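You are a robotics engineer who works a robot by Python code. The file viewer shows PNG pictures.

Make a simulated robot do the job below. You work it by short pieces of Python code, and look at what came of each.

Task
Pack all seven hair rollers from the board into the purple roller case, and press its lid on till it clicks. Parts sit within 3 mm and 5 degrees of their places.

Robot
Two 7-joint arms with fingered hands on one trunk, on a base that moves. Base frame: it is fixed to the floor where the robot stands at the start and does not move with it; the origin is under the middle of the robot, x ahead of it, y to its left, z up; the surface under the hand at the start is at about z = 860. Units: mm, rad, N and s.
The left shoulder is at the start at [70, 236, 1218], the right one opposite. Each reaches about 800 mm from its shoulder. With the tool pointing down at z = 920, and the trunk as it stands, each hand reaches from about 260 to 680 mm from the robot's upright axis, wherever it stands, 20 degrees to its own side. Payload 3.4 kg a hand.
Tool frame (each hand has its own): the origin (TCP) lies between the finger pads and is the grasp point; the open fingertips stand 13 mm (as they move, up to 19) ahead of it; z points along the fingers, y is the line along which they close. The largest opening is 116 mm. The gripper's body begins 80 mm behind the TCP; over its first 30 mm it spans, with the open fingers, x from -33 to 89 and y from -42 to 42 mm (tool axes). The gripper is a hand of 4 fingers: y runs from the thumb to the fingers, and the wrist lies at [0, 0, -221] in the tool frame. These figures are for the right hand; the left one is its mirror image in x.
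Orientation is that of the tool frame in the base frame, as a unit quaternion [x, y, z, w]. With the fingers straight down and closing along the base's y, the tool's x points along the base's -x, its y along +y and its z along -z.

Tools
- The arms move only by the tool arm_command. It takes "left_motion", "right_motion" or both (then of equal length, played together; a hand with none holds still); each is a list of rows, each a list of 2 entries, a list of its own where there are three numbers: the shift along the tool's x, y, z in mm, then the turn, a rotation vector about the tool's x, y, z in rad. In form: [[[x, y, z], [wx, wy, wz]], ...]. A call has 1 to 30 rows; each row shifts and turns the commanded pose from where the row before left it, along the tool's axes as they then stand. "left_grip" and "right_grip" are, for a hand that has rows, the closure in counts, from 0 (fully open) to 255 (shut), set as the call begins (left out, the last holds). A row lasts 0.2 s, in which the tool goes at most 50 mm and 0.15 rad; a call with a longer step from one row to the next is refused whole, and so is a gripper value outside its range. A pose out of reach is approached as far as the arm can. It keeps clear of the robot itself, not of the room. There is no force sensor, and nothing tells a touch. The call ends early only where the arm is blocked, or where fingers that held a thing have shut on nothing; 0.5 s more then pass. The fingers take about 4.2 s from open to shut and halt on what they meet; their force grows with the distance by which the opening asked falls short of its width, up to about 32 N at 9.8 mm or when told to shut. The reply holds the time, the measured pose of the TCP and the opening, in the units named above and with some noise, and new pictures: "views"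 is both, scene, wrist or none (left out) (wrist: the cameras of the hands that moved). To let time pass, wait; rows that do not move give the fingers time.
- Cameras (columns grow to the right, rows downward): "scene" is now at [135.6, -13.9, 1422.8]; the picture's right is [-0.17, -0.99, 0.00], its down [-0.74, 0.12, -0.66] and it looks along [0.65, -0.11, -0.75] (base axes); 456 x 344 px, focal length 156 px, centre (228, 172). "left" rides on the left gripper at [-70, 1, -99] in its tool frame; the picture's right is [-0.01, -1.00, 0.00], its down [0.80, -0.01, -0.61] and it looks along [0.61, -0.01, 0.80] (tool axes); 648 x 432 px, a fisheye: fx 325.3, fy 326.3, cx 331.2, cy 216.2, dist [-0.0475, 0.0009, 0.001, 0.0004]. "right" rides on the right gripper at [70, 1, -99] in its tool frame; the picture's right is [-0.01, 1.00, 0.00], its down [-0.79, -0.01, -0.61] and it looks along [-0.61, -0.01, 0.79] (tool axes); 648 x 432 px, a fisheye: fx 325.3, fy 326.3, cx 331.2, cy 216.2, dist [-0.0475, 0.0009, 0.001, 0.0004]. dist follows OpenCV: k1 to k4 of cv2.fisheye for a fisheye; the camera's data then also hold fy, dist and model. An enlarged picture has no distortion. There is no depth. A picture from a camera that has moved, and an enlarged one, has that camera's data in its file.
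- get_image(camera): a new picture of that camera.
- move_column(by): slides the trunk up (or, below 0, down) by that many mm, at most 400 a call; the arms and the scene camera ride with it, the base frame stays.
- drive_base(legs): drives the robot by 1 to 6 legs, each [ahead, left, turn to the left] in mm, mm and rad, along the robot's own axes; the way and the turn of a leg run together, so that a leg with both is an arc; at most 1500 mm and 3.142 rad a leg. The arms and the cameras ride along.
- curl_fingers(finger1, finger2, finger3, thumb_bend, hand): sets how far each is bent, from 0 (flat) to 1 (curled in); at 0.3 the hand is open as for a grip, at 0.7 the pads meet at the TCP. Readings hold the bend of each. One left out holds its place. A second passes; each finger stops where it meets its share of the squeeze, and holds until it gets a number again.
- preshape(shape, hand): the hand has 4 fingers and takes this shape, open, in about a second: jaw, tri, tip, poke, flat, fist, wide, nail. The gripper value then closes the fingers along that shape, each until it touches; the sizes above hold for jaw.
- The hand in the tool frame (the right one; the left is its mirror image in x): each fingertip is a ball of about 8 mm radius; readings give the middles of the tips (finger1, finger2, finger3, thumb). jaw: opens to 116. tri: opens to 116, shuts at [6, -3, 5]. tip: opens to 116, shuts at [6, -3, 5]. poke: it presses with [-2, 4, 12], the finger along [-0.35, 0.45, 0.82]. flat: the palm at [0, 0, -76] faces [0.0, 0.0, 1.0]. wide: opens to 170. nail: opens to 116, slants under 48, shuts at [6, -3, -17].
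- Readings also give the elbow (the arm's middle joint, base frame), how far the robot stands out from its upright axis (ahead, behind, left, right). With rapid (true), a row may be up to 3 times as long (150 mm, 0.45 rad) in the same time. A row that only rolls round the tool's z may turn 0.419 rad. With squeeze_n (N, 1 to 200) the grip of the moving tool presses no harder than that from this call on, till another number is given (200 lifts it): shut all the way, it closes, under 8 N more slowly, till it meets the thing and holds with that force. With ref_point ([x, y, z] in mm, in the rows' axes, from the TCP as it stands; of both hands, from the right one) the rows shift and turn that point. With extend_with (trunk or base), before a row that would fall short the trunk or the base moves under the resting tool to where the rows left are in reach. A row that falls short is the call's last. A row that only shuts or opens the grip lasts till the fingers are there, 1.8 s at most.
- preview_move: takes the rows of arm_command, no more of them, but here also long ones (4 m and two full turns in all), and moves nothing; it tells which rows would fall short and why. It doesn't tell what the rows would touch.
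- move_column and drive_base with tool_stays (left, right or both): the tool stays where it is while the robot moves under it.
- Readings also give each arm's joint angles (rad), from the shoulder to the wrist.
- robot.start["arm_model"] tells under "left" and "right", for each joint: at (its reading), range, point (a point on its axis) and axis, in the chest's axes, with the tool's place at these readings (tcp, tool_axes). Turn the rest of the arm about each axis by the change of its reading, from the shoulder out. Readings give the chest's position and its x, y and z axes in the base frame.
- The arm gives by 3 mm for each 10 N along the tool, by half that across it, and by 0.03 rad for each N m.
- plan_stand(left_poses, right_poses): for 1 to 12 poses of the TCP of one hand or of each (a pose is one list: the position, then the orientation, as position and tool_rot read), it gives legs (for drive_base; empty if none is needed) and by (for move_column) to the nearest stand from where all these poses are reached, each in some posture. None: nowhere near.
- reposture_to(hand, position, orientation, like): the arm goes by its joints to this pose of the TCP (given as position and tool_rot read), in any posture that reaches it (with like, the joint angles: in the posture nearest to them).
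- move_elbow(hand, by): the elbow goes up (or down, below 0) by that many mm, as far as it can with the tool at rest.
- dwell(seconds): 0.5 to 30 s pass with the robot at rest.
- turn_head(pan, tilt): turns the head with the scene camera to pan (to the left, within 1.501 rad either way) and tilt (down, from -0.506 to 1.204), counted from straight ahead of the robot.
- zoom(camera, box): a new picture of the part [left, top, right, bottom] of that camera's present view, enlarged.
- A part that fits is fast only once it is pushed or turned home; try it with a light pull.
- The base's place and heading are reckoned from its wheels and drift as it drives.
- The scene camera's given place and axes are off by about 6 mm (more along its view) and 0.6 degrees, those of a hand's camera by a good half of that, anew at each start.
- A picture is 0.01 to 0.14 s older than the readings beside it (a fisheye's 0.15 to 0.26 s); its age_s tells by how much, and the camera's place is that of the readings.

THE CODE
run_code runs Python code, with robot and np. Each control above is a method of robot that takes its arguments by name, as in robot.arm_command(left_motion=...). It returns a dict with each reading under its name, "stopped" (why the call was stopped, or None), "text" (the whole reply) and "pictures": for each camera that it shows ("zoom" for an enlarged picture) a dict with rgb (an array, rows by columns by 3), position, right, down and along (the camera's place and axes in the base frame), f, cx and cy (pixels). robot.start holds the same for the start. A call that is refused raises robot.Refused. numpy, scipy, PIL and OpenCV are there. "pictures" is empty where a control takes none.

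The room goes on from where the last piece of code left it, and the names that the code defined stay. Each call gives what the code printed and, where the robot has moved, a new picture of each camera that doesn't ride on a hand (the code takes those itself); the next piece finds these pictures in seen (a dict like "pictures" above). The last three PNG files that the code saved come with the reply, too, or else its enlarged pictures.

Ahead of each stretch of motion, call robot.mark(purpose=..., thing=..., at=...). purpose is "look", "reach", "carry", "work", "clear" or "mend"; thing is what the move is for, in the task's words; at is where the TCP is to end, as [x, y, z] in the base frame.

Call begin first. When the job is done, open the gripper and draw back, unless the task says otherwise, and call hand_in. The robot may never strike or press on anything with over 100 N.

Request:
begin()

```text
The code runs in /workdir/runs/start0.
clock: 0.0
left_position: [430.5, 151.4, 1206.9]
left_tool_rot: [0.0, 1.0, 0.0, 0.0]
left_finger_gap: 115.7
left_shape: jaw
left_bend: [0.3, 0.3, 0.3, 0.3]
left_fingertips: [[-18.7, 66.0, 5.0], [19.0, 66.7, 5.3], [19.0, -66.0, 5.2], [-18.6, -64.5, 4.7]]
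left_joint angles: [1.861, 0.674, -1.262, 1.707, -1.253, 2.011, -0.429]
left_elbow: [290.4, 383.8, 1293.8]
right_position: [525.2, -242.8, 1122.1]
right_tool_rot: [-0.001, 1.0, -0.001, -0.001]
right_finger_gap: 116.1
right_shape: jaw
right_bend: [0.3, 0.3, 0.3, 0.3]
right_fingertips: [[19.7, 66.1, 5.0], [-19.3, 66.1, 4.8], [-18.9, -65.6, 4.5], [19.4, -66.6, 5.1]]
right_joint angles: [1.508, 0.723, -1.077, 1.459, -1.677, 2.012, 2.272]
right_elbow: [290.1, -399.0, 1218.6]
trunk travel left (down, up): [-724.0, 216.0]
robot x, y, heading: [-3.1, 0.6, -0.005]
stands out: [576.0, 263.0, 457.0, 474.0]
chest position: [3.8, -0.5, 1217.3]
chest axes: [[1.0, 0.0, -0.0031], [0.0, 1.0, 0.0002], [0.0031, -0.0002, 1.0]]
head pan, tilt: [-0.166, 0.845]
at 0 s; pictures: scene
```

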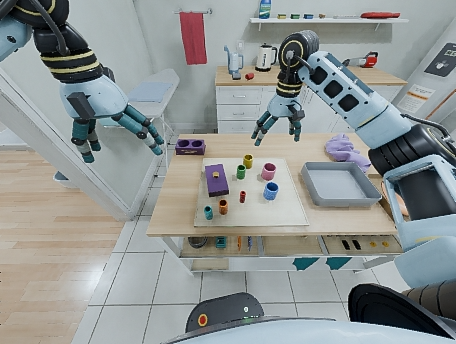

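```python
from PIL import Image
import json
print(robot.start.keys())
print(robot.start['arm_model'])
def save(p,name):
    Image.fromarray(p['rgb']).save(name)
def Z(cam,box,name=None):
    r=robot.zoom(camera=cam,box=box)
    p=r['pictures']['zoom']
    if name: save(p,name)
    return p
z1=Z('scene',[165,125,315,238],'z1.png')
print({k:v for k,v in z1.items() if k!='rgb'}, z1['rgb'].shape)
z2=Z('scene',[165,128,241,185],'z2.png')
z3=Z('scene',[195,150,290,226],'z3.png')
```

```text
dict_keys(['stopped', 'text', 'clock', 'left_position', 'left_tool_rot', 'left_finger_gap', 'left_shape', 'left_bend', 'left_fingertips', 'left_joint angles', 'left_elbow', 'right_position', 'right_tool_rot', 'right_finger_gap', 'right_shape', 'right_bend', 'right_fingertips', 'right_joint angles', 'right_elbow', 'trunk travel left (down, up)', 'robot x, y, heading', 'stands out', 'chest position', 'chest axes', 'head pan, tilt', 'pictures', 'arm_model'])
{'left': {'at': [1.86122, 0.67405, -1.2624, 1.70676, -1.25315, 2.01062, -0.42987], 'range': [[-1.15192, 2.96706], [-0.40143, 2.56563], [-2.56563, 2.56563], [0.03491, 2.51327], [-2.86234, 2.86234], [-2.00713, 2.00713], [-3.00197, 3.00197]], 'point': [[66.2, 169.5, 0.3], [66.2, 236.4, 0.2], [127.6, 287.6, 18.8], [284.6, 385.8, 75.3], [344.2, 320.8, 125.1], [421.7, 151.1, 213.4], [422.0, 151.1, 158.4]], 'axis': [[0.0, -1.0, 0.0002], [-0.2894, 0.0002, 0.9572], [-0.7479, -0.6242, -0.226], [0.4571, -0.2374, -0.8572], [-0.3756, 0.8221, -0.4279], [0.9087, 0.4175, 0.0046], [-0.0052, 0.0002, 1.0]], 'slides': [False, False, False, False, False, False, False], 'tcp': [422.8, 151.0, -8.0], 'tool_axes': [[-1.0, -0.0008, -0.0052], [-0.0007, 1.0, -0.0002], [0.0052, -0.0002, -1.0]]}, 'right': {'at': [1.50796, 0.72257, -1.07704, 1.45979, -1.67796, 2.01219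, 2.27172], 'range': [[-1.15192, 2.96706], [-0.40143, 2.56563], [-2.56563, 2.56563], [0.03491, 2.51327], [-2.86234, 2.86234], [-2.00713, 2.00713], [-3.00197, 3.00197]], 'point': [[66.2, -168.9, 0.3], [66.2, -235.8, 0.4], [127.7, -290.1, -3.3], [288.5, -397.7, 0.7], [374.8, -362.0, 39.9], [516.9, -241.6, 128.7], [517.2, -241.6, 73.7]], 'axis': [[0.0, -1.0, 0.0002], [-0.0597, -0.0002, -0.9982], [0.7488, -0.6613, -0.0446], [-0.2603, -0.3553, 0.8978], [0.6888, 0.5833, 0.4305], [-0.6449, 0.7642, -0.0036], [0.0052, -0.0003, -1.0]], 'slides': [False, False, False, False, False, False, False], 'tcp': [518.1, -241.7, -92.7], 'tool_axes': [[-1.0, 0.0, -0.0052], [0.0, 1.0, -0.0003], [0.0052, -0.0003, -1.0]]}}
{'position': array([ 135.6,  -13.9, 1422.8]), 'right': array([-1.653e-01, -9.862e-01,  3.000e-04]), 'down': array([-0.7396,  0.1237, -0.6616]), 'along': array([ 0.6525, -0.1095, -0.7499]), 'f': 474.1, 'cx': 191.5, 'cy': 143.1, 'age_s': 0.103} (344, 456, 3)
at 0 s; pictures: z1.png, z2.png, z3.png
```

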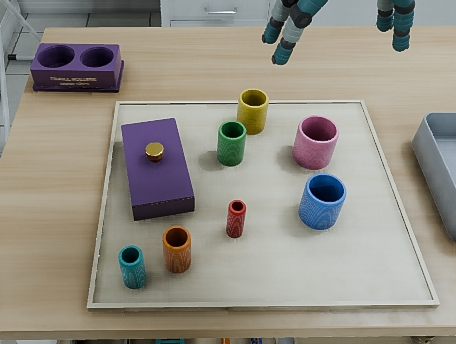

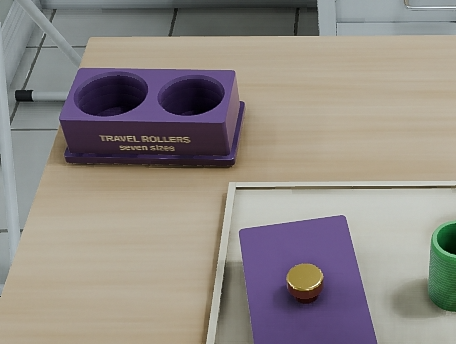

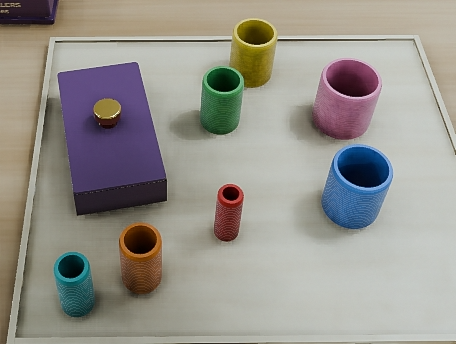

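```python
L0=robot.get_image(camera='left')['pictures']['left']; save(L0,'l0.png')
R0=robot.get_image(camera='right')['pictures']['right']; save(R0,'r0.png')
for p in (L0,R0): print({k:v for k,v in p.items() if k!='rgb'})
```

```text
{'position': array([ 502.5,  151.2, 1307.1]), 'right': array([ 0.0105, -1.    , -0.0011]), 'down': array([-0.7941, -0.009 ,  0.6078]), 'along': array([-0.6077, -0.0055, -0.7942]), 'f': 325.3, 'cx': 331.2, 'cy': 216.2, 'fy': 326.3, 'dist': array([-0.0475,  0.0009,  0.001 ,  0.0004]), 'model': 'fisheye', 'age_s': 0.222}
{'position': array([ 454.5, -241. , 1221.8]), 'right': array([ 6.9e-03,  1.0e+00, -9.0e-04]), 'down': array([ 0.796 , -0.0049,  0.6053]), 'along': array([ 0.6052, -0.0049, -0.796 ]), 'f': 325.3, 'cx': 331.2, 'cy': 216.2, 'fy': 326.3, 'dist': array([-0.0475,  0.0009,  0.001 ,  0.0004]), 'model': 'fisheye', 'age_s': 0.176}
at 0 s; pictures: l0.png, r0.png
```

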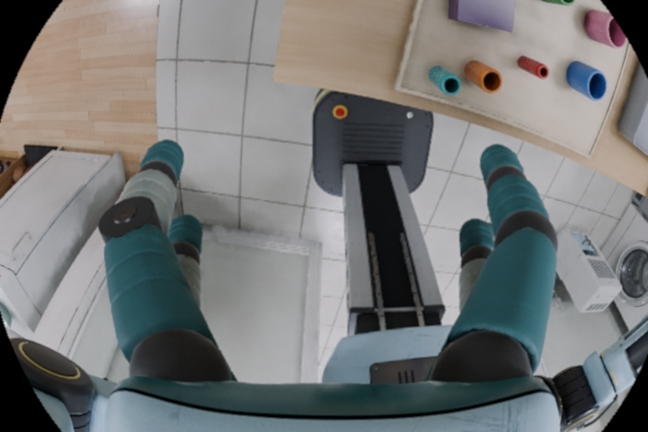

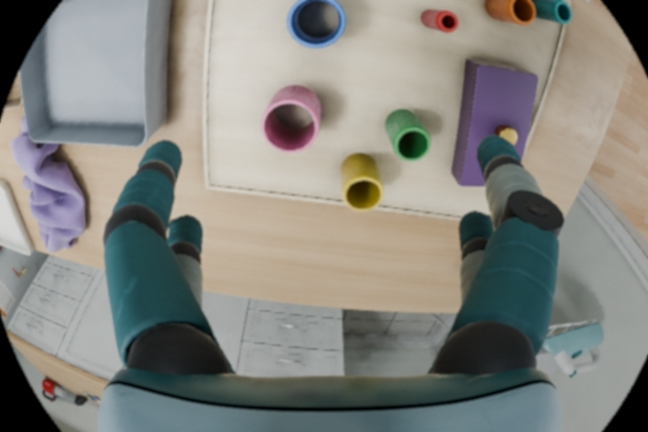

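```python
import cv2
from scipy.spatial.transform import Rotation as Rot
from scipy.optimize import least_squares
def axes(p): 
    M=np.array([p['right'],p['down'],p['along']],float)
    return M
def ray(p,u,v):
    x=(u-p['cx'])/p['f']; y=(v-p['cy'])/p.get('fy',p['f'])
    if p.get('model')=='fisheye':
        td=np.hypot(x,y); k=p['dist']; t=td
        for _ in range(10):
            t=td/(1+k[0]*t**2+k[1]*t**4+k[2]*t**6+k[3]*t**8)
        d=np.array([np.sin(t)*x/max(td,1e-9),np.sin(t)*y/max(td,1e-9),np.cos(t)])
    else: d=np.array([x,y,1.])
    d=axes(p).T@d
    return d/np.linalg.norm(d)
def proj(p,X):
    X=np.atleast_2d(X); c=(X-p['position'])@axes(p).T
    if p.get('model')=='fisheye':
        r=np.hypot(c[:,0],c[:,1]); t=np.arctan2(r,c[:,2]); k=p['dist']
        td=t*(1+k[0]*t**2+k[1]*t**4+k[2]*t**6+k[3]*t**8)
        x=c[:,0]/r*td; y=c[:,1]/r*td
    else: x=c[:,0]/c[:,2]; y=c[:,1]/c[:,2]
    return np.stack([p['cx']+p['f']*x,p['cy']+p.get('fy',p['f'])*y],1)
def onz(p,u,v,z):
    d=ray(p,u,v); o=np.array(p['position']); return o+d*(z-o[2])/d[2]
def tri(obs):
    A=np.zeros((3,3)); b=np.zeros(3)
    for p,u,v in obs:
        d=ray(p,u,v); M=np.eye(3)-np.outer(d,d); A+=M; b+=M@p['position']
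    X=np.linalg.solve(A,b)
    err=[np.linalg.norm(np.cross(ray(p,u,v),X-p['position'])) for p,u,v in obs]
    return X,err
S0=robot.start['pictures']['scene']
np.set_printoptions(precision=2,suppress=True,linewidth=150)
tops_s={'pink':(353,76),'blue':(363,166),'yellow':(255,32),'green':(223,79),'orange':(141,239),'teal':(71,266),'red':(231,192)}
tops_r={'pink':(289,127),'blue':(316,20),'yellow':(363,194),'green':(412,145),'orange':(523,10),'teal':(564,13),'red':(449,22)}
tops_l={'blue':(597,86),'orange':(492,82),'teal':(452,86),'red':(543,72)}
rough={}
for k in tops_s:
    obs=[(z3,*tops_s[k]),(R0,*tops_r[k])]
    if k in tops_l: obs.append((L0,*tops_l[k]))
    rough[k],e=tri(obs); print(k,rough[k],np.array(e))
def zoom_at(cam,full,X,w):
    u,v=proj(full,X)[0]; H,W=full['rgb'].shape[:2]; h=w*H/W
    l=int(round(np.clip(u-w/2,0,W-w))); t=int(round(np.clip(v-h/2,0,H-h)))
    return Z(cam,[l,t,l+int(w),t+int(round(h))])
def montage(ps,name,cols=3,scale=1):
    ims=[p['rgb'] if isinstance(p,dict) else p for p in ps]
    h=max(i.shape[0] for i in ims); w=max(i.shape[1] for i in ims)
    rows=(len(ims)+cols-1)//cols
    M=np.zeros((rows*h,cols*w,3),np.uint8)
    for n,i in enumerate(ims): M[n//cols*h:n//cols*h+i.shape[0],n%cols*w:n%cols*w+i.shape[1]]=i
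    if scale!=1: M=cv2.resize(M,None,fx=scale,fy=scale,interpolation=cv2.INTER_CUBIC)
    Image.fromarray(M).save(name)
ZS={k:zoom_at('scene',S0,rough[k]-[0,0,20],38) for k in rough}
ZR={k:zoom_at('right',R0,rough[k]-[0,0,20],130) for k in rough}
montage(list(ZS.values()),'zs.png')
montage(list(ZR.values()),'zr.png')
print({k:v for k,v in ZR['pink'].items() if k!='rgb'})
```

```text
pink [ 578.   -283.02  911.39] [2.97 2.97]
blue [ 466.01 -251.94  925.95] [6.08 2.69 4.01]
yellow [ 666.27 -204.5   902.11] [1.26 1.26]
green [ 599.   -154.01  907.83] [1.59 1.59]
orange [427.91 -50.89 923.88] [6.07 1.48 5.13]
teal [413.71   5.95 923.55] [6.78 1.46 5.89]
red [ 459.14 -132.05  924.96] [5.6  1.76 4.43]
{'position': array([ 454.5, -241. , 1221.8]), 'right': array([ 0.01,  1.  , -0.  ]), 'down': array([ 0.8 , -0.  ,  0.61]), 'along': array([ 0.61, -0.  , -0.8 ]), 'f': 1456.2, 'cx': 518.4, 'cy': 780.5, 'age_s': 0.176}
at 0 s; pictures: zs.png, zr.png
```

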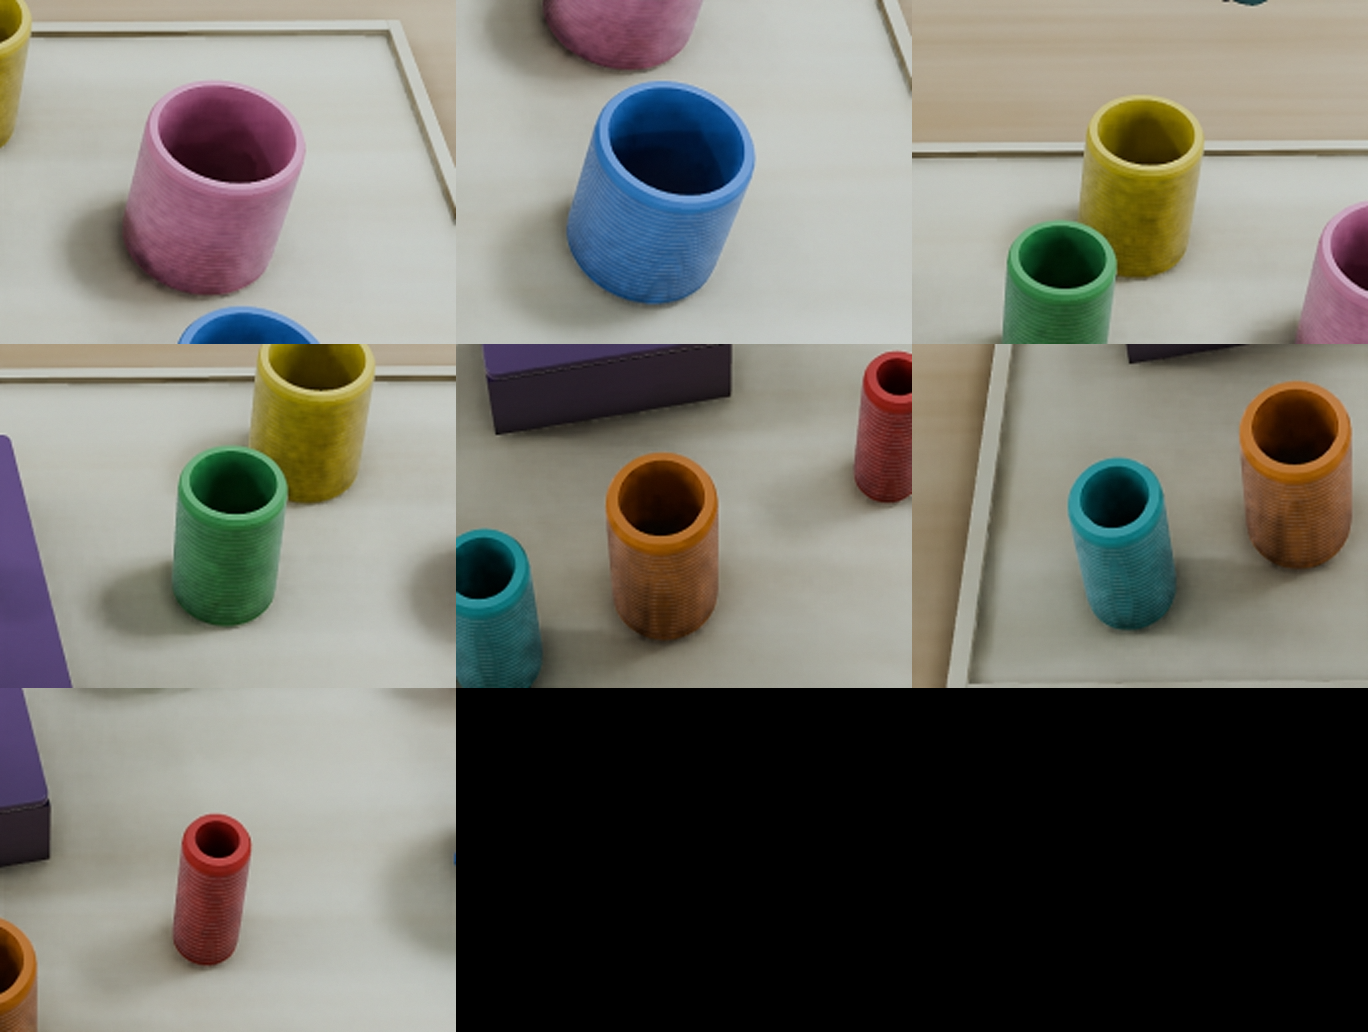

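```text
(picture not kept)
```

```python
from scipy.ndimage import map_coordinates, gaussian_filter1d
def samp(p,X):
    uv=proj(p,X.reshape(-1,3))
    im=p['rgb'].astype(float)
    out=np.stack([map_coordinates(im[...,c],[uv[:,1]-0.5,uv[:,0]-0.5],order=1,cval=np.nan) for c in range(3)],-1)
    return out.reshape(X.shape[:-1]+(3,))
def rect(p,c,half=40,res=5):
    n=int(2*half*res); a=(np.arange(n)+.5)/res-half
    X=np.zeros((n,n,3)); X[...,0]=c[0]-a[:,None]; X[...,1]=c[1]-a[None,:]; X[...,2]=c[2]
    return np.nan_to_num(samp(p,X)).astype(np.uint8)
def fitc(P,r=None):
    c=P.mean(0)
    if r is None:
        s=least_squares(lambda q:np.linalg.norm(P-q[:2],axis=1)-q[2],[*c,np.linalg.norm(P-c,axis=1).mean()],loss='cauchy',f_scale=0.15)
        return s.x,s.fun
    s=least_squares(lambda q:np.linalg.norm(P-q[:2],axis=1)-r,c,loss='cauchy',f_scale=0.15)
    return np.r_[s.x,r],s.fun
def edge_circle(p,c,r,win=(3,1.5,0.8),sign=1,angs=None,ex=np.array([1.,0,0]),ey=np.array([0,1.,0])):
    c=np.array(c,float)
    A=np.radians(np.arange(0,360,4) if angs is None else np.array(angs))
    for w in win:
        rs=np.arange(r-w-1,r+w+1,0.05)
        D=np.cos(A)[:,None]*ex+np.sin(A)[:,None]*ey
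        X=c+D[:,None,:]*rs[None,:,None]
        I=samp(p,X)
        G=gaussian_filter1d(I,4,axis=1,order=1)
        g=G.sum(-1)*sign if sign!=0 else np.linalg.norm(G,axis=-1)
        g=np.nan_to_num(g,nan=-1e9); g[:,abs(rs-r)>w]=-1e9
        j=g.argmax(1); ok=g.max(1)>0.3
        P=np.stack([np.cos(A),np.sin(A)],1)*rs[j][:,None]
        P=P[ok]
        s=least_squares(lambda q:np.linalg.norm(P-q[:2],axis=1)-q[2],[0,0,r],loss='soft_l1',f_scale=0.3)
        s=least_squares(lambda q:np.linalg.norm(P-q[:2],axis=1)-q[2],s.x,loss='cauchy',f_scale=0.15)
        q=s.x; res=s.fun
        P3=c+P[:,:1]*ex+P[:,1:]*ey
        c=c+q[0]*ex+q[1]*ey; r=q[2]
    good=abs(res)<0.4
    return dict(c=c,r=r,n=int(good.sum()),rms=float(np.sqrt(np.mean(res[good]**2))),uv=proj(p,P3[good]),p=p)
rin={'pink':24.5,'blue':22,'yellow':17.5,'green':15,'orange':12,'teal':9,'red':6}
pixR={'pink':(323,363),'blue':(954-644,222),'yellow':(1608-1288,369),'green':(310,1018-644),'orange':(945-644,895-644),'teal':(1553-1288,1079-644),'red':(297,1559-1288)}
pixS={'pink':(226,136),'blue':(677-456,142),'yellow':(1146-912,134),'green':(234,484-344),'orange':(662-456,499-344),'teal':(1114-912,497-344),'red':(217,839-688)}
FR={};FS={}
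for k in rin:
    FR[k]=edge_circle(ZR[k],onz(ZR[k],*pixR[k],922),rin[k])
    FS[k]=edge_circle(ZS[k],onz(ZS[k],*pixS[k],922),rin[k])
    print(k,[(f['c'],round(2*f['r'],2),f['n'],round(f['rms'],2)) for f in (FR[k],FS[k])])
ZL={k:zoom_at('left',L0,rough[k]-[0,0,20],70) for k in ['pink','blue','orange','teal','red']}
montage(list(ZL.values()),'zl.png')
ZC=Z('scene',[171,133,209,162]); ZLid=Z('scene',[190,160,242,199])
montage([ZC,ZLid],'zc.png',cols=2,scale=2)
```

```text
pink [(array([ 572.8 , -283.33,  922.  ]), np.float64(51.17), 87, 0.1), (array([ 568.51, -273.59,  922.  ]), np.float64(50.04), 89, 0.17)]
blue [(array([ 467.09, -254.54,  922.  ]), np.float64(45.1), 90, 0.02), (array([ 465.38, -247.01,  922.  ]), np.float64(44.33), 90, 0.1)]
yellow [(array([ 653.87, -206.58,  922.  ]), np.float64(38.88), 90, 0.07), (array([ 647.  , -197.01,  922.  ]), np.float64(37.97), 90, 0.14)]
green [(array([ 591.66, -157.67,  922.  ]), np.float64(32.68), 90, 0.07), (array([ 586.71, -149.54,  922.  ]), np.float64(32.16), 90, 0.1)]
orange [(array([428.19, -50.89, 922.  ]), np.float64(26.28), 89, 0.08), (array([425.97, -44.63, 922.  ]), np.float64(26.43), 90, 0.09)]
teal [(array([413.72,   5.59, 922.  ]), np.float64(19.95), 90, 0.09), (array([411.24,  12.1 , 922.  ]), np.float64(20.41), 90, 0.09)]
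red [(array([ 459.27, -133.15,  922.  ]), np.float64(14.2), 90, 0.09), (array([ 457.14, -126.67,  922.  ]), np.float64(14.32), 90, 0.06)]
at 0 s; pictures: zl.png, zc.png
```

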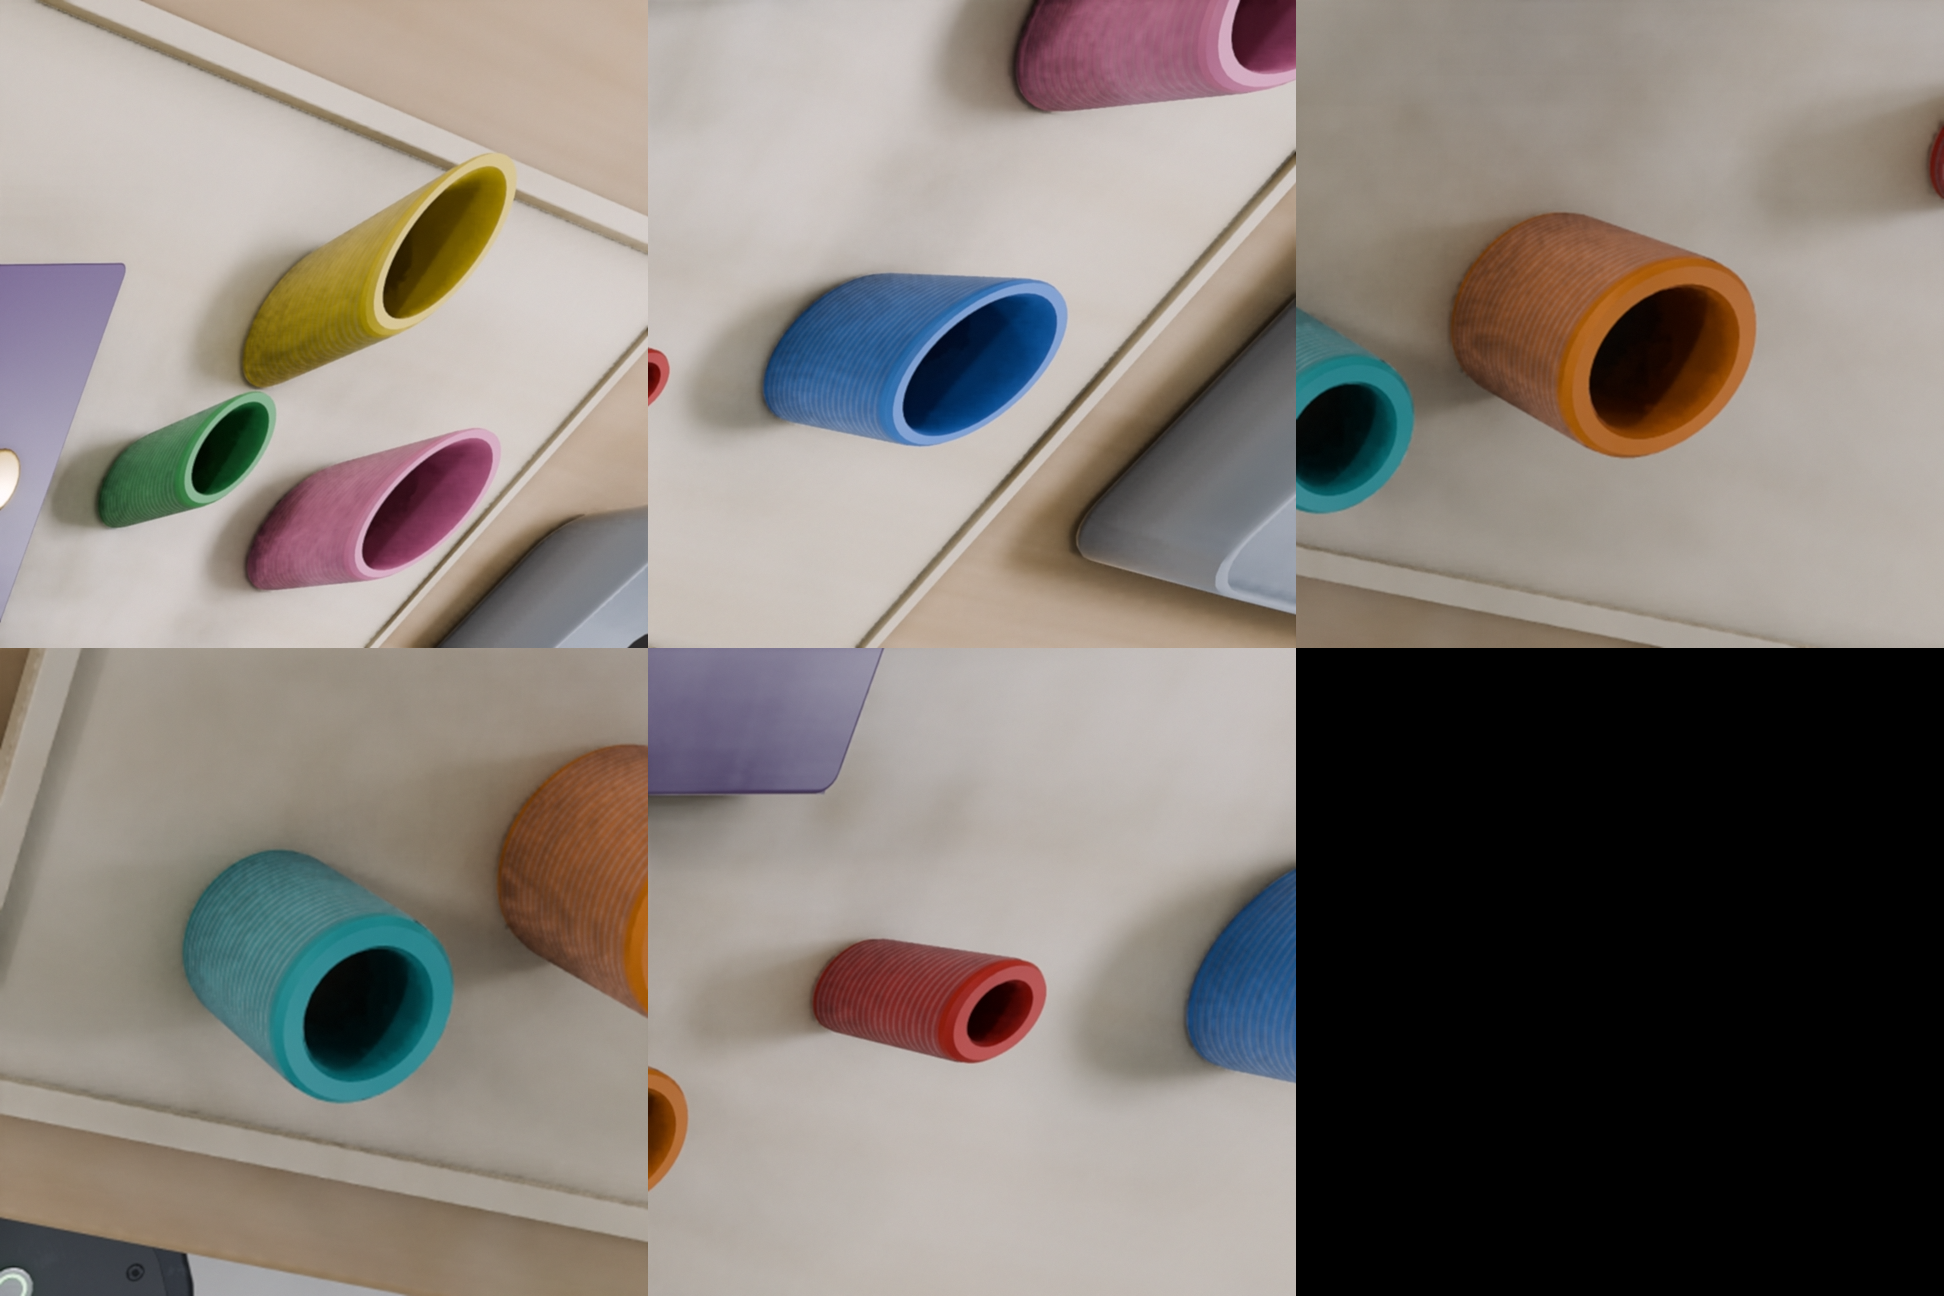

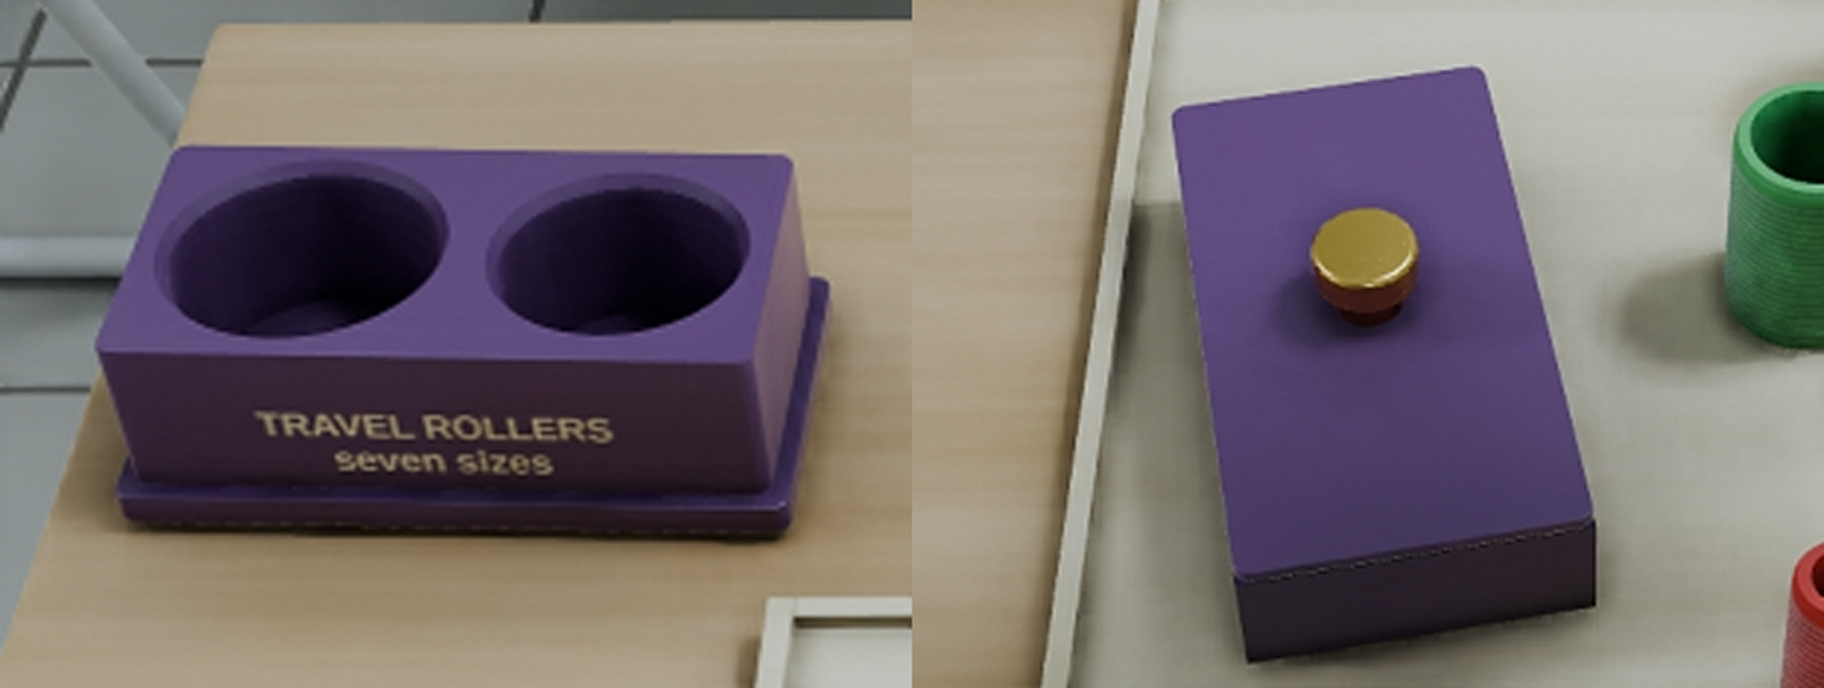

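```python
FL={}
pixL={'pink':('pink',428,505),'yellow':('pink',445,243),'green':('pink',229,447),'blue':('blue',980-648,364),'orange':('orange',1664-1296,357),'teal':('teal',368,1007-648),'red':('red',1000-648,1013-648)}
for k,(n,u,v) in pixL.items():
    FL[k]=f=edge_circle(ZL[n],onz(ZL[n],u,v,922),FR[k]['r'])
    print(k,f['c'],round(2*f['r'],2),f['n'],round(f['rms'],2))
print('table front',onz(S0,146,235,855),onz(S0,395,233,855),'back',onz(S0,180,134,855))
print('case base',[onz(ZC,u/2,v/2,856) for u,v in [(125,527),(787,538)]])
for z in (900,905,910):
    print('case top',z,[onz(ZC,u/2,v/2,z) for u,v in [(96,352),(752,363),(795,155),(175,145),(302,248),(618,254)]])
a=Z('scene',[130,215,290,336],'a.png')
b=Z('left',[260,0,560,200],'b.png')
```

```text
pink [ 571.89 -293.13  922.  ] 51.2 90 0.07
yellow [ 653.59 -216.43  922.  ] 38.9 90 0.05
green [ 591.97 -166.87  922.  ] 32.66 90 0.06
blue [ 466.39 -263.55  922.  ] 45.15 90 0.04
orange [428.98 -57.53 922.  ] 26.75 90 0.07
teal [414.74  -0.31 922.  ] 20.62 90 0.09
red [ 459.55 -141.16  922.  ] 14.51 90 0.03
table front [381.47 242.38 855.  ] [ 240.35 -643.11  855.  ] back [987.85 144.26 855.  ]
case base [array([792.91, 157.91, 856.  ]), array([764.6,  10.8, 856. ])]
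case top 900 [array([800.48, 153.75, 900.  ]), array([773.15,  12.78, 900.  ]), array([845.76,  -1.33, 900.  ]), array([873.21, 139.96, 900.  ]), array([829.79, 110.17, 900.  ]), array([815.92,  40.22, 900.  ])]
case top 905 [array([794.12, 152.15, 905.  ]), array([767.05,  12.52, 905.  ]), array([838.97,  -1.45, 905.  ]), array([866.16, 138.49, 905.  ]), array([823.15, 108.99, 905.  ]), array([809.41,  39.7 , 905.  ])]
case top 910 [array([787.76, 150.54, 910.  ]), array([760.95,  12.27, 910.  ]), array([832.17,  -1.57, 910.  ]), array([859.11, 137.01, 910.  ]), array([816.51, 107.8 , 910.  ]), array([802.91,  39.19, 910.  ])]
at 0 s; pictures: a.png, b.png
```

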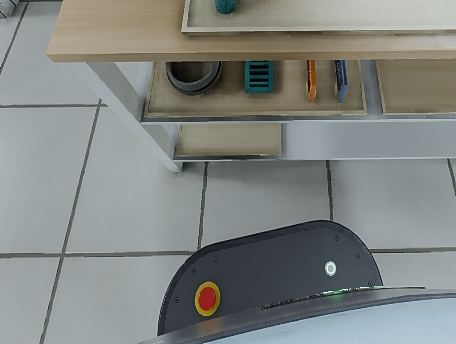

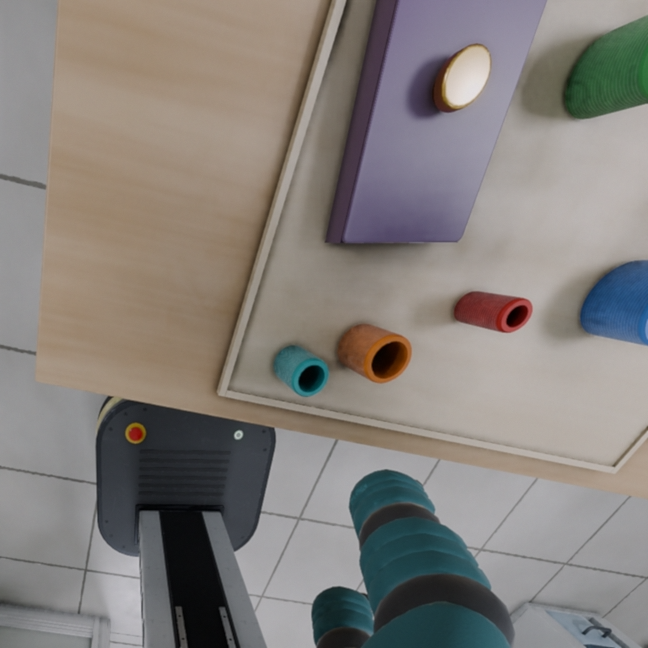

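```python
print('leg foot',onz(a,175,172,0),'shelf low edge',[onz(a,u,v,z) for z in(50,100,150) for u,v in[(176,162),(450,158)]])
print('base front', [onz(a,u,v,z) for z in(150,200,250) for u,v in[(200,247),(320,220)]])
print(tri([(a,207,298),(b,135,433)]),tri([(a,331,268),(b,239,435)]))
print(tri([(a,47,54),(b,36,382)]))
names=list(rin)
def corr(p,e):
    # e: rotvec (camera axes), shift (camera axes)
    M=axes(p); U,_,Vt=np.linalg.svd(M); M=U@Vt
    q=dict(p); M2=Rot.from_rotvec(e[:3]).as_matrix().T@M
    q['right'],q['down'],q['along']=M2; q['position']=np.array(p['position'])+M.T@e[3:6]
    return q
def rays(p,uv):
    d=np.c_[(uv[:,0]-p['cx'])/p['f'],(uv[:,1]-p['cy'])/p.get('fy',p['f']),np.ones(len(uv))]@axes(p)
    return d
def backz(p,uv,z):
    d=rays(p,uv); o=p['position']; return o+d*((z-o[2])/d[:,2])[:,None]
def res0(x):
    eS,eR,eL=x[:6],x[6:12],x[12:18]; z=x[18]; C=x[19:].reshape(7,3); out=[]
    for F,e,s in ((FS,eS,0.8),(FR,eR,0.6),(FL,eL,0.6)):
        for i,k in enumerate(names):
            P=backz(corr(F[k]['p'],e),F[k]['uv'][::2],z)
            out.append((np.linalg.norm(P[:,:2]-C[i,:2],axis=1)-C[i,2])/s)
    out+= [eS[:3]/0.007,eS[3:]/np.array([4,4,7]),eR[:3]/0.004,eR[3:]/np.array([2,2,4]),eL[:3]/0.004,eL[3:]/np.array([2,2,4])]
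    return np.concatenate(out)
x0=np.r_[np.zeros(18),922,np.array([[*FR[k]['c'][:2],FR[k]['r']] for k in names]).ravel()]
s=least_squares(res0,x0,x_scale='jac'); x=s.x
sd=np.sqrt(np.diag(np.linalg.inv(s.jac.T@s.jac)))
for i in range(3): print(x[6*i:6*i+3]*1000,x[6*i+3:6*i+6],'sd',sd[6*i:6*i+3]*1000,sd[6*i+3:6*i+6])
print(x[18],sd[18]); print(x[19:].reshape(7,3)*[1,1,2]); print(np.std(s.fun))
eS,eR,eL=x[:6],x[6:12],x[12:18]; ztop=x[18]; C0={k:x[19:].reshape(7,3)[i] for i,k in enumerate(names)}
print('knob',tri([(corr(ZLid,eS),(1365-912)/2,248/2),(corr(b,eL),466,77)]))
print('lid corner',tri([(corr(ZLid,eS),(1233-912)/2,577/2),(corr(b,eL),341,243)]),tri([(corr(ZLid,eS),(1593-912)/2,516/2),(corr(b,eL),462,241)]))
print('lid bottom corner',tri([(corr(ZLid,eS),(1248-912)/2,661/2),(corr(b,eL),326,243)]))
print('table corner',tri([(corr(a,eS),47,54),(corr(b,eL),36,382)]))
q=[0,1,0,0]
poses=[[*C0[k][:2],915,*q] for k in names]+[[820,105,990,*q],[820,105,920,*q],[805,35,990,*q]]
print(robot.plan_stand(right_poses=[[float(v) for v in p] for p in poses])['text'])
print(robot.plan_stand(left_poses=[[float(v) for v in p] for p in poses])['text'])
```

```text
leg foot [375.53 230.69   0.  ] shelf low edge [array([389.11, 219.23,  50.  ]), array([ 278.2 , -497.32,   50.  ]), array([379.88, 210.74, 100.  ]), array([ 273.01, -479.71,  100.  ]), array([370.65, 202.25, 150.  ]), array([ 267.82, -462.1 ,  150.  ])]
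base front [array([200.23, 152.14, 150.  ]), array([ 202.6 , -119.69,  150.  ]), array([197.69, 145.62, 200.  ]), array([ 199.97, -115.54,  200.  ]), array([195.15, 139.1 , 250.  ]), array([ 197.34, -111.38,  250.  ])]
(array([120.43, 125.92, 210.23]), [np.float64(9.229638287437119), np.float64(9.22963828743706)]) (array([ 123.6 , -125.82,  224.41]), [np.float64(8.66943427176266), np.float64(8.669434271762643)])
(array([389.75, 238.98, 847.81]), [np.float64(6.012478923449449), np.float64(6.012478923449593)])
[15.37  8.53  7.1 ] [1.98 2.33 5.04] sd [1.46 2.57 2.1 ] [1.85 2.01 2.87]
[3.45 4.18 6.95] [0.15 1.34 0.84] sd [2.01 2.36 2.27] [1.87 1.67 1.92]
[ 0.69 -0.24 -5.52] [-0.33  0.78  2.12] sd [1.43 2.01 2.12] [1.87 1.74 2.08]
928.6686242104835 2.9152238727646487
[[ 570.38 -280.31   49.87]
 [ 467.34 -251.96   44.04]
 [ 649.89 -205.53   37.94]
 [ 589.54 -157.46   31.95]
 [ 429.8   -51.57   26.04]
 [ 415.64    4.33   19.96]
 [ 460.09 -132.89   14.08]]
0.19008411833464456
knob (array([577.45, -43.38, 922.54]), [np.float64(0.14794750884481173), np.float64(0.14794750884503405)])
lid corner (array([500.54,  -2.51, 903.6 ]), [np.float64(0.26538873597864643), np.float64(0.2653887359786123)]) (array([502.56, -86.26, 905.02]), [np.float64(0.49517547375561616), np.float64(0.495175473755603)])
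lid bottom corner (array([500.13,  -3.3 , 870.14]), [np.float64(0.2157586615912312), np.float64(0.21575866159121548)])
table corner (array([393.77, 231.7 , 860.16]), [np.float64(0.6932503882897992), np.float64(0.6932503882898925)])
legs: [[150.0, 375.0, 0.0], [0.0, 0.0, 0.524]]
by: 0.0
legs: [[75.0, 75.0, 0.0], [0.0, 0.0, -1.047]]
by: 100.0
at 0 s; pictures: scene
```

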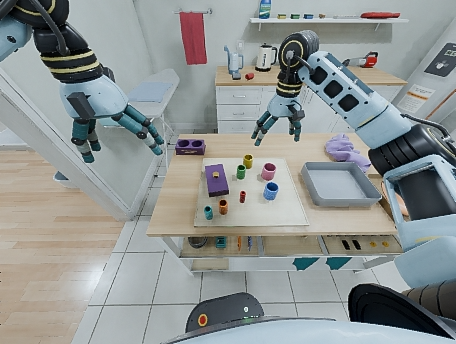

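```python
AM=robot.start['arm_model']
def fk(h,q):
    m=AM[h]; R=np.eye(3); t=np.zeros(3); el=None
    for i in range(7):
        p=np.array(m['point'][i]); ax=np.array(m['axis'][i])
        if i==3: el=R@p+t
        Ri=Rot.from_rotvec(ax/np.linalg.norm(ax)*(q[i]-m['at'][i])).as_matrix()
        t=R@(p-Ri@p)+t; R=R@Ri
    return R@np.array(m['tcp'])+t, R@np.array(m['tool_axes']).T, el
def Rz(a): return Rot.from_rotvec([0,0,a]).as_matrix()
DOWN=np.diag([-1.,1,-1])
def Rd(yaw): return Rz(yaw)@DOWN
def ik(h,P,R,q0):
    lo,hi=np.array(AM[h]['range']).T; mid=(lo+hi)/2; hw=(hi-lo)/2
    def f(q):
        p,r,_=fk(h,q)
        return np.r_[(p-P)/10,Rot.from_matrix(r@R.T).as_rotvec()*30,0.3*((q-mid)/hw)**3]
    s=least_squares(f,np.clip(q0,lo+.01,hi-.01),bounds=(lo,hi),max_nfev=60)
    return s.x,np.linalg.norm(s.fun[:6])*10,np.minimum(s.x-lo,hi-s.x)
pb=corr(b,eL)
print('base outline',[onz(pb,u,v,200)[:2] for u,v in [(96,440),(104,403),(275,432),(258,520),(100,520)]])
print('door post',onz(corr(S0,eS),130,219,0),onz(corr(S0,eS),141,209,0))
T={k:np.r_[C0[k][:2],924] for k in names}; T['wellL']=np.array([820,100,925.]); T['wellLhi']=np.array([820,100,1000.]); T['tealhi']=T['teal']+[0,0,80]
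for st in [(70,30,-0.8,50),(75,60,-0.9,60)]:
    print('stand',st)
    for yaw in (-1.6,-0.8,0):
        out=[]
        for k in ['pink','blue','teal','tealhi','orange','wellL','wellLhi']:
            P=Rz(-st[2])@(T[k]-[st[0],st[1],1217.3+st[3]])-[7,0,0]
            q,e,m=ik('left',P,Rd(yaw-st[2]),AM['left']['at'])
            out.append(f"{k} e{e:.0f} m{m.min():.2f}j{m.argmin()+1} q7={q[6]:.1f}")
        print(yaw,out)
```

```text
base outline [array([101.52, 216.48]), array([190.66, 195.67]), array([ 128.66, -223.85]), array([-117.19, -230.66]), array([-124.83,  210.02])]
door post [968.08 791.65   0.  ] [1062.05  708.14    0.  ]
stand (70, 30, -0.8, 50)
-1.6 ['pink e0 m0.67j6 q7=-1.6', 'blue e0 m0.68j6 q7=-1.3', 'teal e10 m0.00j4 q7=-1.2', 'tealhi e35 m0.00j4 q7=-1.2', 'orange e0 m0.13j4 q7=-1.1', 'wellL e0 m0.35j7 q7=-2.7', 'wellLhi e0 m0.39j7 q7=-2.6']
-0.8 ['pink e0 m0.67j6 q7=-0.8', 'blue e0 m0.68j6 q7=-0.5', 'teal e10 m0.00j4 q7=-0.4', 'tealhi e35 m0.00j4 q7=-0.4', 'orange e0 m0.13j4 q7=-0.3', 'wellL e0 m0.69j6 q7=-1.9', 'wellLhi e0 m0.53j6 q7=-1.8']
0 ['pink e0 m0.67j6 q7=-0.0', 'blue e0 m0.68j6 q7=0.3', 'teal e10 m0.00j4 q7=0.4', 'tealhi e35 m0.00j4 q7=0.4', 'orange e0 m0.13j4 q7=0.5', 'wellL e0 m0.69j6 q7=-1.1', 'wellLhi e0 m0.53j6 q7=-1.0']
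stand (75, 60, -0.9, 60)
-1.6 ['pink e0 m0.69j6 q7=-1.6', 'blue e0 m0.69j6 q7=-1.2', 'teal e8 m0.00j4 q7=-1.1', 'tealhi e37 m0.00j4 q7=-1.1', 'orange e0 m0.14j4 q7=-1.0', 'wellL e0 m0.42j7 q7=-2.6', 'wellLhi e0 m0.46j7 q7=-2.5']
-0.8 ['pink e0 m0.68j6 q7=-0.8', 'blue e0 m0.69j6 q7=-0.4', 'teal e8 m0.00j4 q7=-0.3', 'tealhi e37 m0.00j4 q7=-0.3', 'orange e0 m0.14j4 q7=-0.2', 'wellL e0 m0.73j6 q7=-1.8', 'wellLhi e0 m0.56j6 q7=-1.7']
0 ['pink e0 m0.68j6 q7=-0.0', 'blue e0 m0.69j6 q7=0.4', 'teal e8 m0.00j4 q7=0.5', 'tealhi e37 m0.00j4 q7=0.5', 'orange e0 m0.14j4 q7=0.6', 'wellL e0 m0.73j6 q7=-1.0', 'wellLhi e0 m0.56j6 q7=-0.9']
at 0 s; pictures: none, as the robot has not moved
```

```python
pc=corr(ZC,eS)
print('case base',[onz(pc,u/2,v/2,860) for u,v in [(125,527),(787,538)]])
for z in (908,914):
    print('case top',z,[onz(pc,u/2,v/2,z) for u,v in [(96,352),(752,363),(795,155),(175,145),(302,248),(618,254)]])
print('leg',onz(corr(a,eS),175,172,0))
T={k:np.r_[C0[k][:2],924] for k in names}; T['wellL']=np.array([822,96,925.]); T['wellLhi']=np.array([822,96,1010.]); T['wellR']=np.array([807,28,925.]); T['tealhi']=T['teal']+[0,0,35];T['orangehi']=T['orange']+[0,0,60]
for st in [(54,111,-1.0,90),(62,111,-1.0,100)]:
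    print('stand',st)
    for k in T:
        P=Rz(-st[2])@(T[k]-[st[0],st[1],1217.3+st[3]])-[7,0,0]
        q,e,m=ik('left',P,Rd(-0.3-st[2]),AM['left']['at'])
        print(k,round(e,1),q,round(m.min(),2),m.argmin()+1)
```

```text
case base [array([804.13, 146.  , 860.  ]), array([774.43,  -0.76, 860.  ])]
case top 908 [array([805.89, 140.75, 908.  ]), array([777.47,   1.18, 908.  ]), array([850.95, -13.6 , 908.  ]), array([879.55, 126.59, 908.  ]), array([835.33,  97.33, 908.  ]), array([820.91,  28.  , 908.  ])]
case top 914 [array([798.01, 138.9 , 914.  ]), array([769.92,   0.98, 914.  ]), array([842.54, -13.63, 914.  ]), array([870.8 , 124.91, 914.  ]), array([827.11,  95.99, 914.  ]), array([812.85,  27.48, 914.  ])]
leg [400.03 219.29   0.  ]
stand (54, 111, -1.0, 90)
pink 0.0 [ 1.28  0.36 -1.6   0.73 -1.66  1.29 -0.48] 0.7 4
blue 0.0 [ 1.3   0.52 -1.68  1.32 -1.75  1.28 -0.03] 0.73 6
yellow 0.0 [ 1.26  0.63 -1.57  0.86 -1.65  1.28 -0.62] 0.73 6
green 0.0 [ 1.22  0.9  -1.57  1.42 -1.75  1.27 -0.32] 0.74 6
orange 0.0 [ 0.98  1.16 -1.53  2.21 -2.06  1.32  0.23] 0.31 4
teal 0.1 [ 0.72  1.33 -1.37  2.39 -2.17  1.3   0.25] 0.13 4
red 0.0 [ 1.18  0.93 -1.63  1.88 -1.91  1.3   0.13] 0.64 4
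wellL 0.0 [ 1.02  1.18 -1.34  0.73 -1.49  1.23 -1.36] 0.7 4
wellLhi 0.0 [ 1.23  1.33 -1.39  0.93 -1.55  1.4  -1.27] 0.6 6
wellR 0.0 [ 1.11  1.06 -1.4   0.73 -1.54  1.25 -1.23] 0.7 4
tealhi 0.1 [ 0.8   1.38 -1.34  2.46 -2.07  1.36  0.25] 0.05 4
orangehi 0.0 [ 1.18  1.23 -1.54  2.31 -1.9   1.41  0.24] 0.2 4
stand (62, 111, -1.0, 100)
pink 0.0 [ 1.27  0.36 -1.6   0.75 -1.67  1.27 -0.46] 0.71 4
blue 0.0 [ 1.27  0.51 -1.68  1.32 -1.77  1.27 -0.01] 0.74 6
yellow 0.0 [ 1.24  0.63 -1.57  0.89 -1.66  1.26 -0.6 ] 0.75 6
green 0.0 [ 1.19  0.89 -1.57  1.43 -1.77  1.25 -0.3 ] 0.75 6
orange 0.0 [ 0.96  1.14 -1.54  2.2  -2.1   1.31  0.26] 0.31 4
teal 0.1 [ 0.71  1.3  -1.4   2.38 -2.21  1.29  0.28] 0.14 4
red 0.0 [ 1.16  0.91 -1.63  1.87 -1.94  1.29  0.15] 0.64 4
wellL 0.0 [ 0.97  1.2  -1.32  0.79 -1.5   1.2  -1.32] 0.75 4
wellLhi 0.0 [ 1.17  1.35 -1.35  0.99 -1.55  1.38 -1.24] 0.63 6
wellR 0.0 [ 1.07  1.08 -1.39  0.79 -1.55  1.22 -1.19] 0.75 4
tealhi 0.1 [ 0.79  1.35 -1.37  2.46 -2.12  1.35  0.28] 0.06 4
orangehi 0.0 [ 1.15  1.2  -1.56  2.31 -1.94  1.4   0.27] 0.2 4
at 0 s; pictures: none, as the robot has not moved
```

```python
th=-0.995; d=Rz(0.005)[:2,:2]@np.array([58+3.1,111-0.6])
A=np.array([[np.sin(th)/th,-(1-np.cos(th))/th],[(1-np.cos(th))/th,np.sin(th)/th]])
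v=np.linalg.solve(A,d); print(v)
robot.mark(purpose='reach',thing='pink hair roller',at=[570,-280,921])
r=robot.drive_base(legs=[[float(v[0]),float(v[1]),th]]); print(r['stopped'],r['robot x, y, heading'])
if not r['stopped']:
    r=robot.move_column(by=100,tool_stays='left'); print(r['stopped'])
    r=robot.turn_head(pan=0.8,tilt=0.87)
print(r['text'])
```

```text
[  0.39 131.54]
None [58.3, 110.6, -1.013]
None
clock: 6.8
left_position: [415.7, -173.4, 1207.9]
left_tool_rot: [0.485, 0.875, 0.0, 0.0]
left_finger_gap: 115.7
left_shape: jaw
left_bend: [0.3, 0.3, 0.3, 0.3]
left_fingertips: [[-18.7, 66.0, 5.0], [19.0, 66.7, 5.3], [19.0, -66.0, 5.2], [-18.6, -64.5, 4.7]]
left_joint angles: [1.691, 0.775, -1.356, 1.899, -1.389, 1.824, -0.414]
left_elbow: [553.2, 88.1, 1349.9]
right_position: [134.3, -462.2, 1220.5]
right_tool_rot: [0.485, 0.875, 0.001, -0.001]
right_finger_gap: 116.1
right_shape: jaw
right_bend: [0.3, 0.3, 0.3, 0.3]
right_fingertips: [[19.7, 66.1, 5.0], [-19.3, 66.1, 4.8], [-18.9, -65.6, 4.5], [19.4, -66.6, 5.1]]
right_joint angles: [1.51, 0.723, -1.079, 1.459, -1.676, 2.012, 2.272]
right_elbow: [-121.2, -345.7, 1319.1]
trunk travel left (down, up): [-824.0, 116.0]
robot x, y, heading: [58.3, 110.6, -1.013]
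stands out: [576.0, 263.0, 474.0, 474.0]
chest position: [62.3, 107.0, 1317.9]
chest axes: [[0.5298, -0.8481, -0.0031], [0.8482, 0.5298, 0.0002], [0.0015, -0.0027, 1.0]]
head pan, tilt: [0.799, 0.867]
at 7 s; pictures: scene
```

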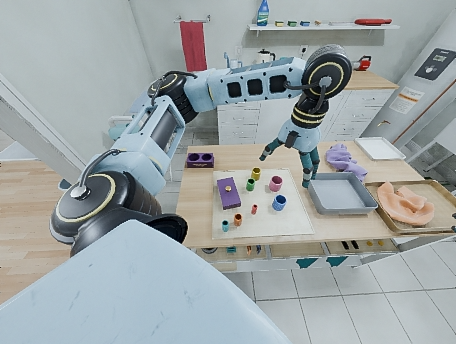

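```python
st=r
S1=robot.get_image(camera='scene')['pictures']['scene']
rr=robot.get_image(camera='left'); L1=rr['pictures']['left']; save(L1,'l1.png'); print(rr.keys())
for i in range(3):
    rr=robot.get_image(camera='left'); p=rr['pictures']['left']; print(p['position'],p['along']*1000,rr.get('left_position'),rr.get('left_tool_rot'))
FS1={}
for k in names:
    c=np.r_[C0[k][:2],ztop]
    p=zoom_at('scene',corr(S1,eS),c-[0,0,20],38)
    f=edge_circle(corr(p,eS),c,C0[k][2],win=(6,3,1.5,0.8)); f['p']=p; FS1[k]=f
    print(k,f['c'],f['c']-c,2*f['r'],f['n'],f['rms'],p['position'])
ZC1=zoom_at('scene',corr(S1,eS),np.array([820,62,895.]),38)
montage([ZC1],'zc.png',cols=1,scale=3)
```

```text
dict_keys(['stopped', 'text', 'taken', 'pictures'])
[ 455.5 -232.6 1305.9] [-326.5  513.2 -793.8] None None
[ 455.5 -232.6 1305.9] [-326.5  513.2 -793.8] None None
[ 455.5 -232.6 1305.9] [-326.5  513.2 -793.8] None None
pink [ 565.77 -285.34  928.67] [-4.61 -5.03  0.  ] 49.955736271181 90 0.08620919096272159 [ 168.5   47.6 1520.3]
blue [ 463.03 -256.05  928.67] [-4.31 -4.1   0.  ] 44.06037667346735 90 0.07585185216570803 [ 168.5   47.6 1520.3]
yellow [ 646.09 -211.5   928.67] [-3.81 -5.97  0.  ] 37.96440279183863 90 0.10316978024551499 [ 168.5   47.6 1520.3]
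green [ 586.19 -162.74  928.67] [-3.35 -5.28  0.  ] 32.055844037904166 90 0.09217237193226843 [ 168.5   47.6 1520.3]
orange [427.48 -55.29 928.67] [-2.32 -3.72  0.  ] 26.0508480034385 90 0.09736278686111541 [ 168.5   47.6 1520.3]
teal [413.96   0.9  928.67] [-1.68 -3.43  0.  ] 20.078571211499735 90 0.07874215875176047 [ 168.5   47.6 1520.3]
red [ 456.97 -136.92  928.67] [-3.13 -4.04  0.  ] 14.161081694409093 90 0.07388243653872259 [ 168.5   47.6 1520.3]
at 7 s; pictures: l1.png, zc.png
```

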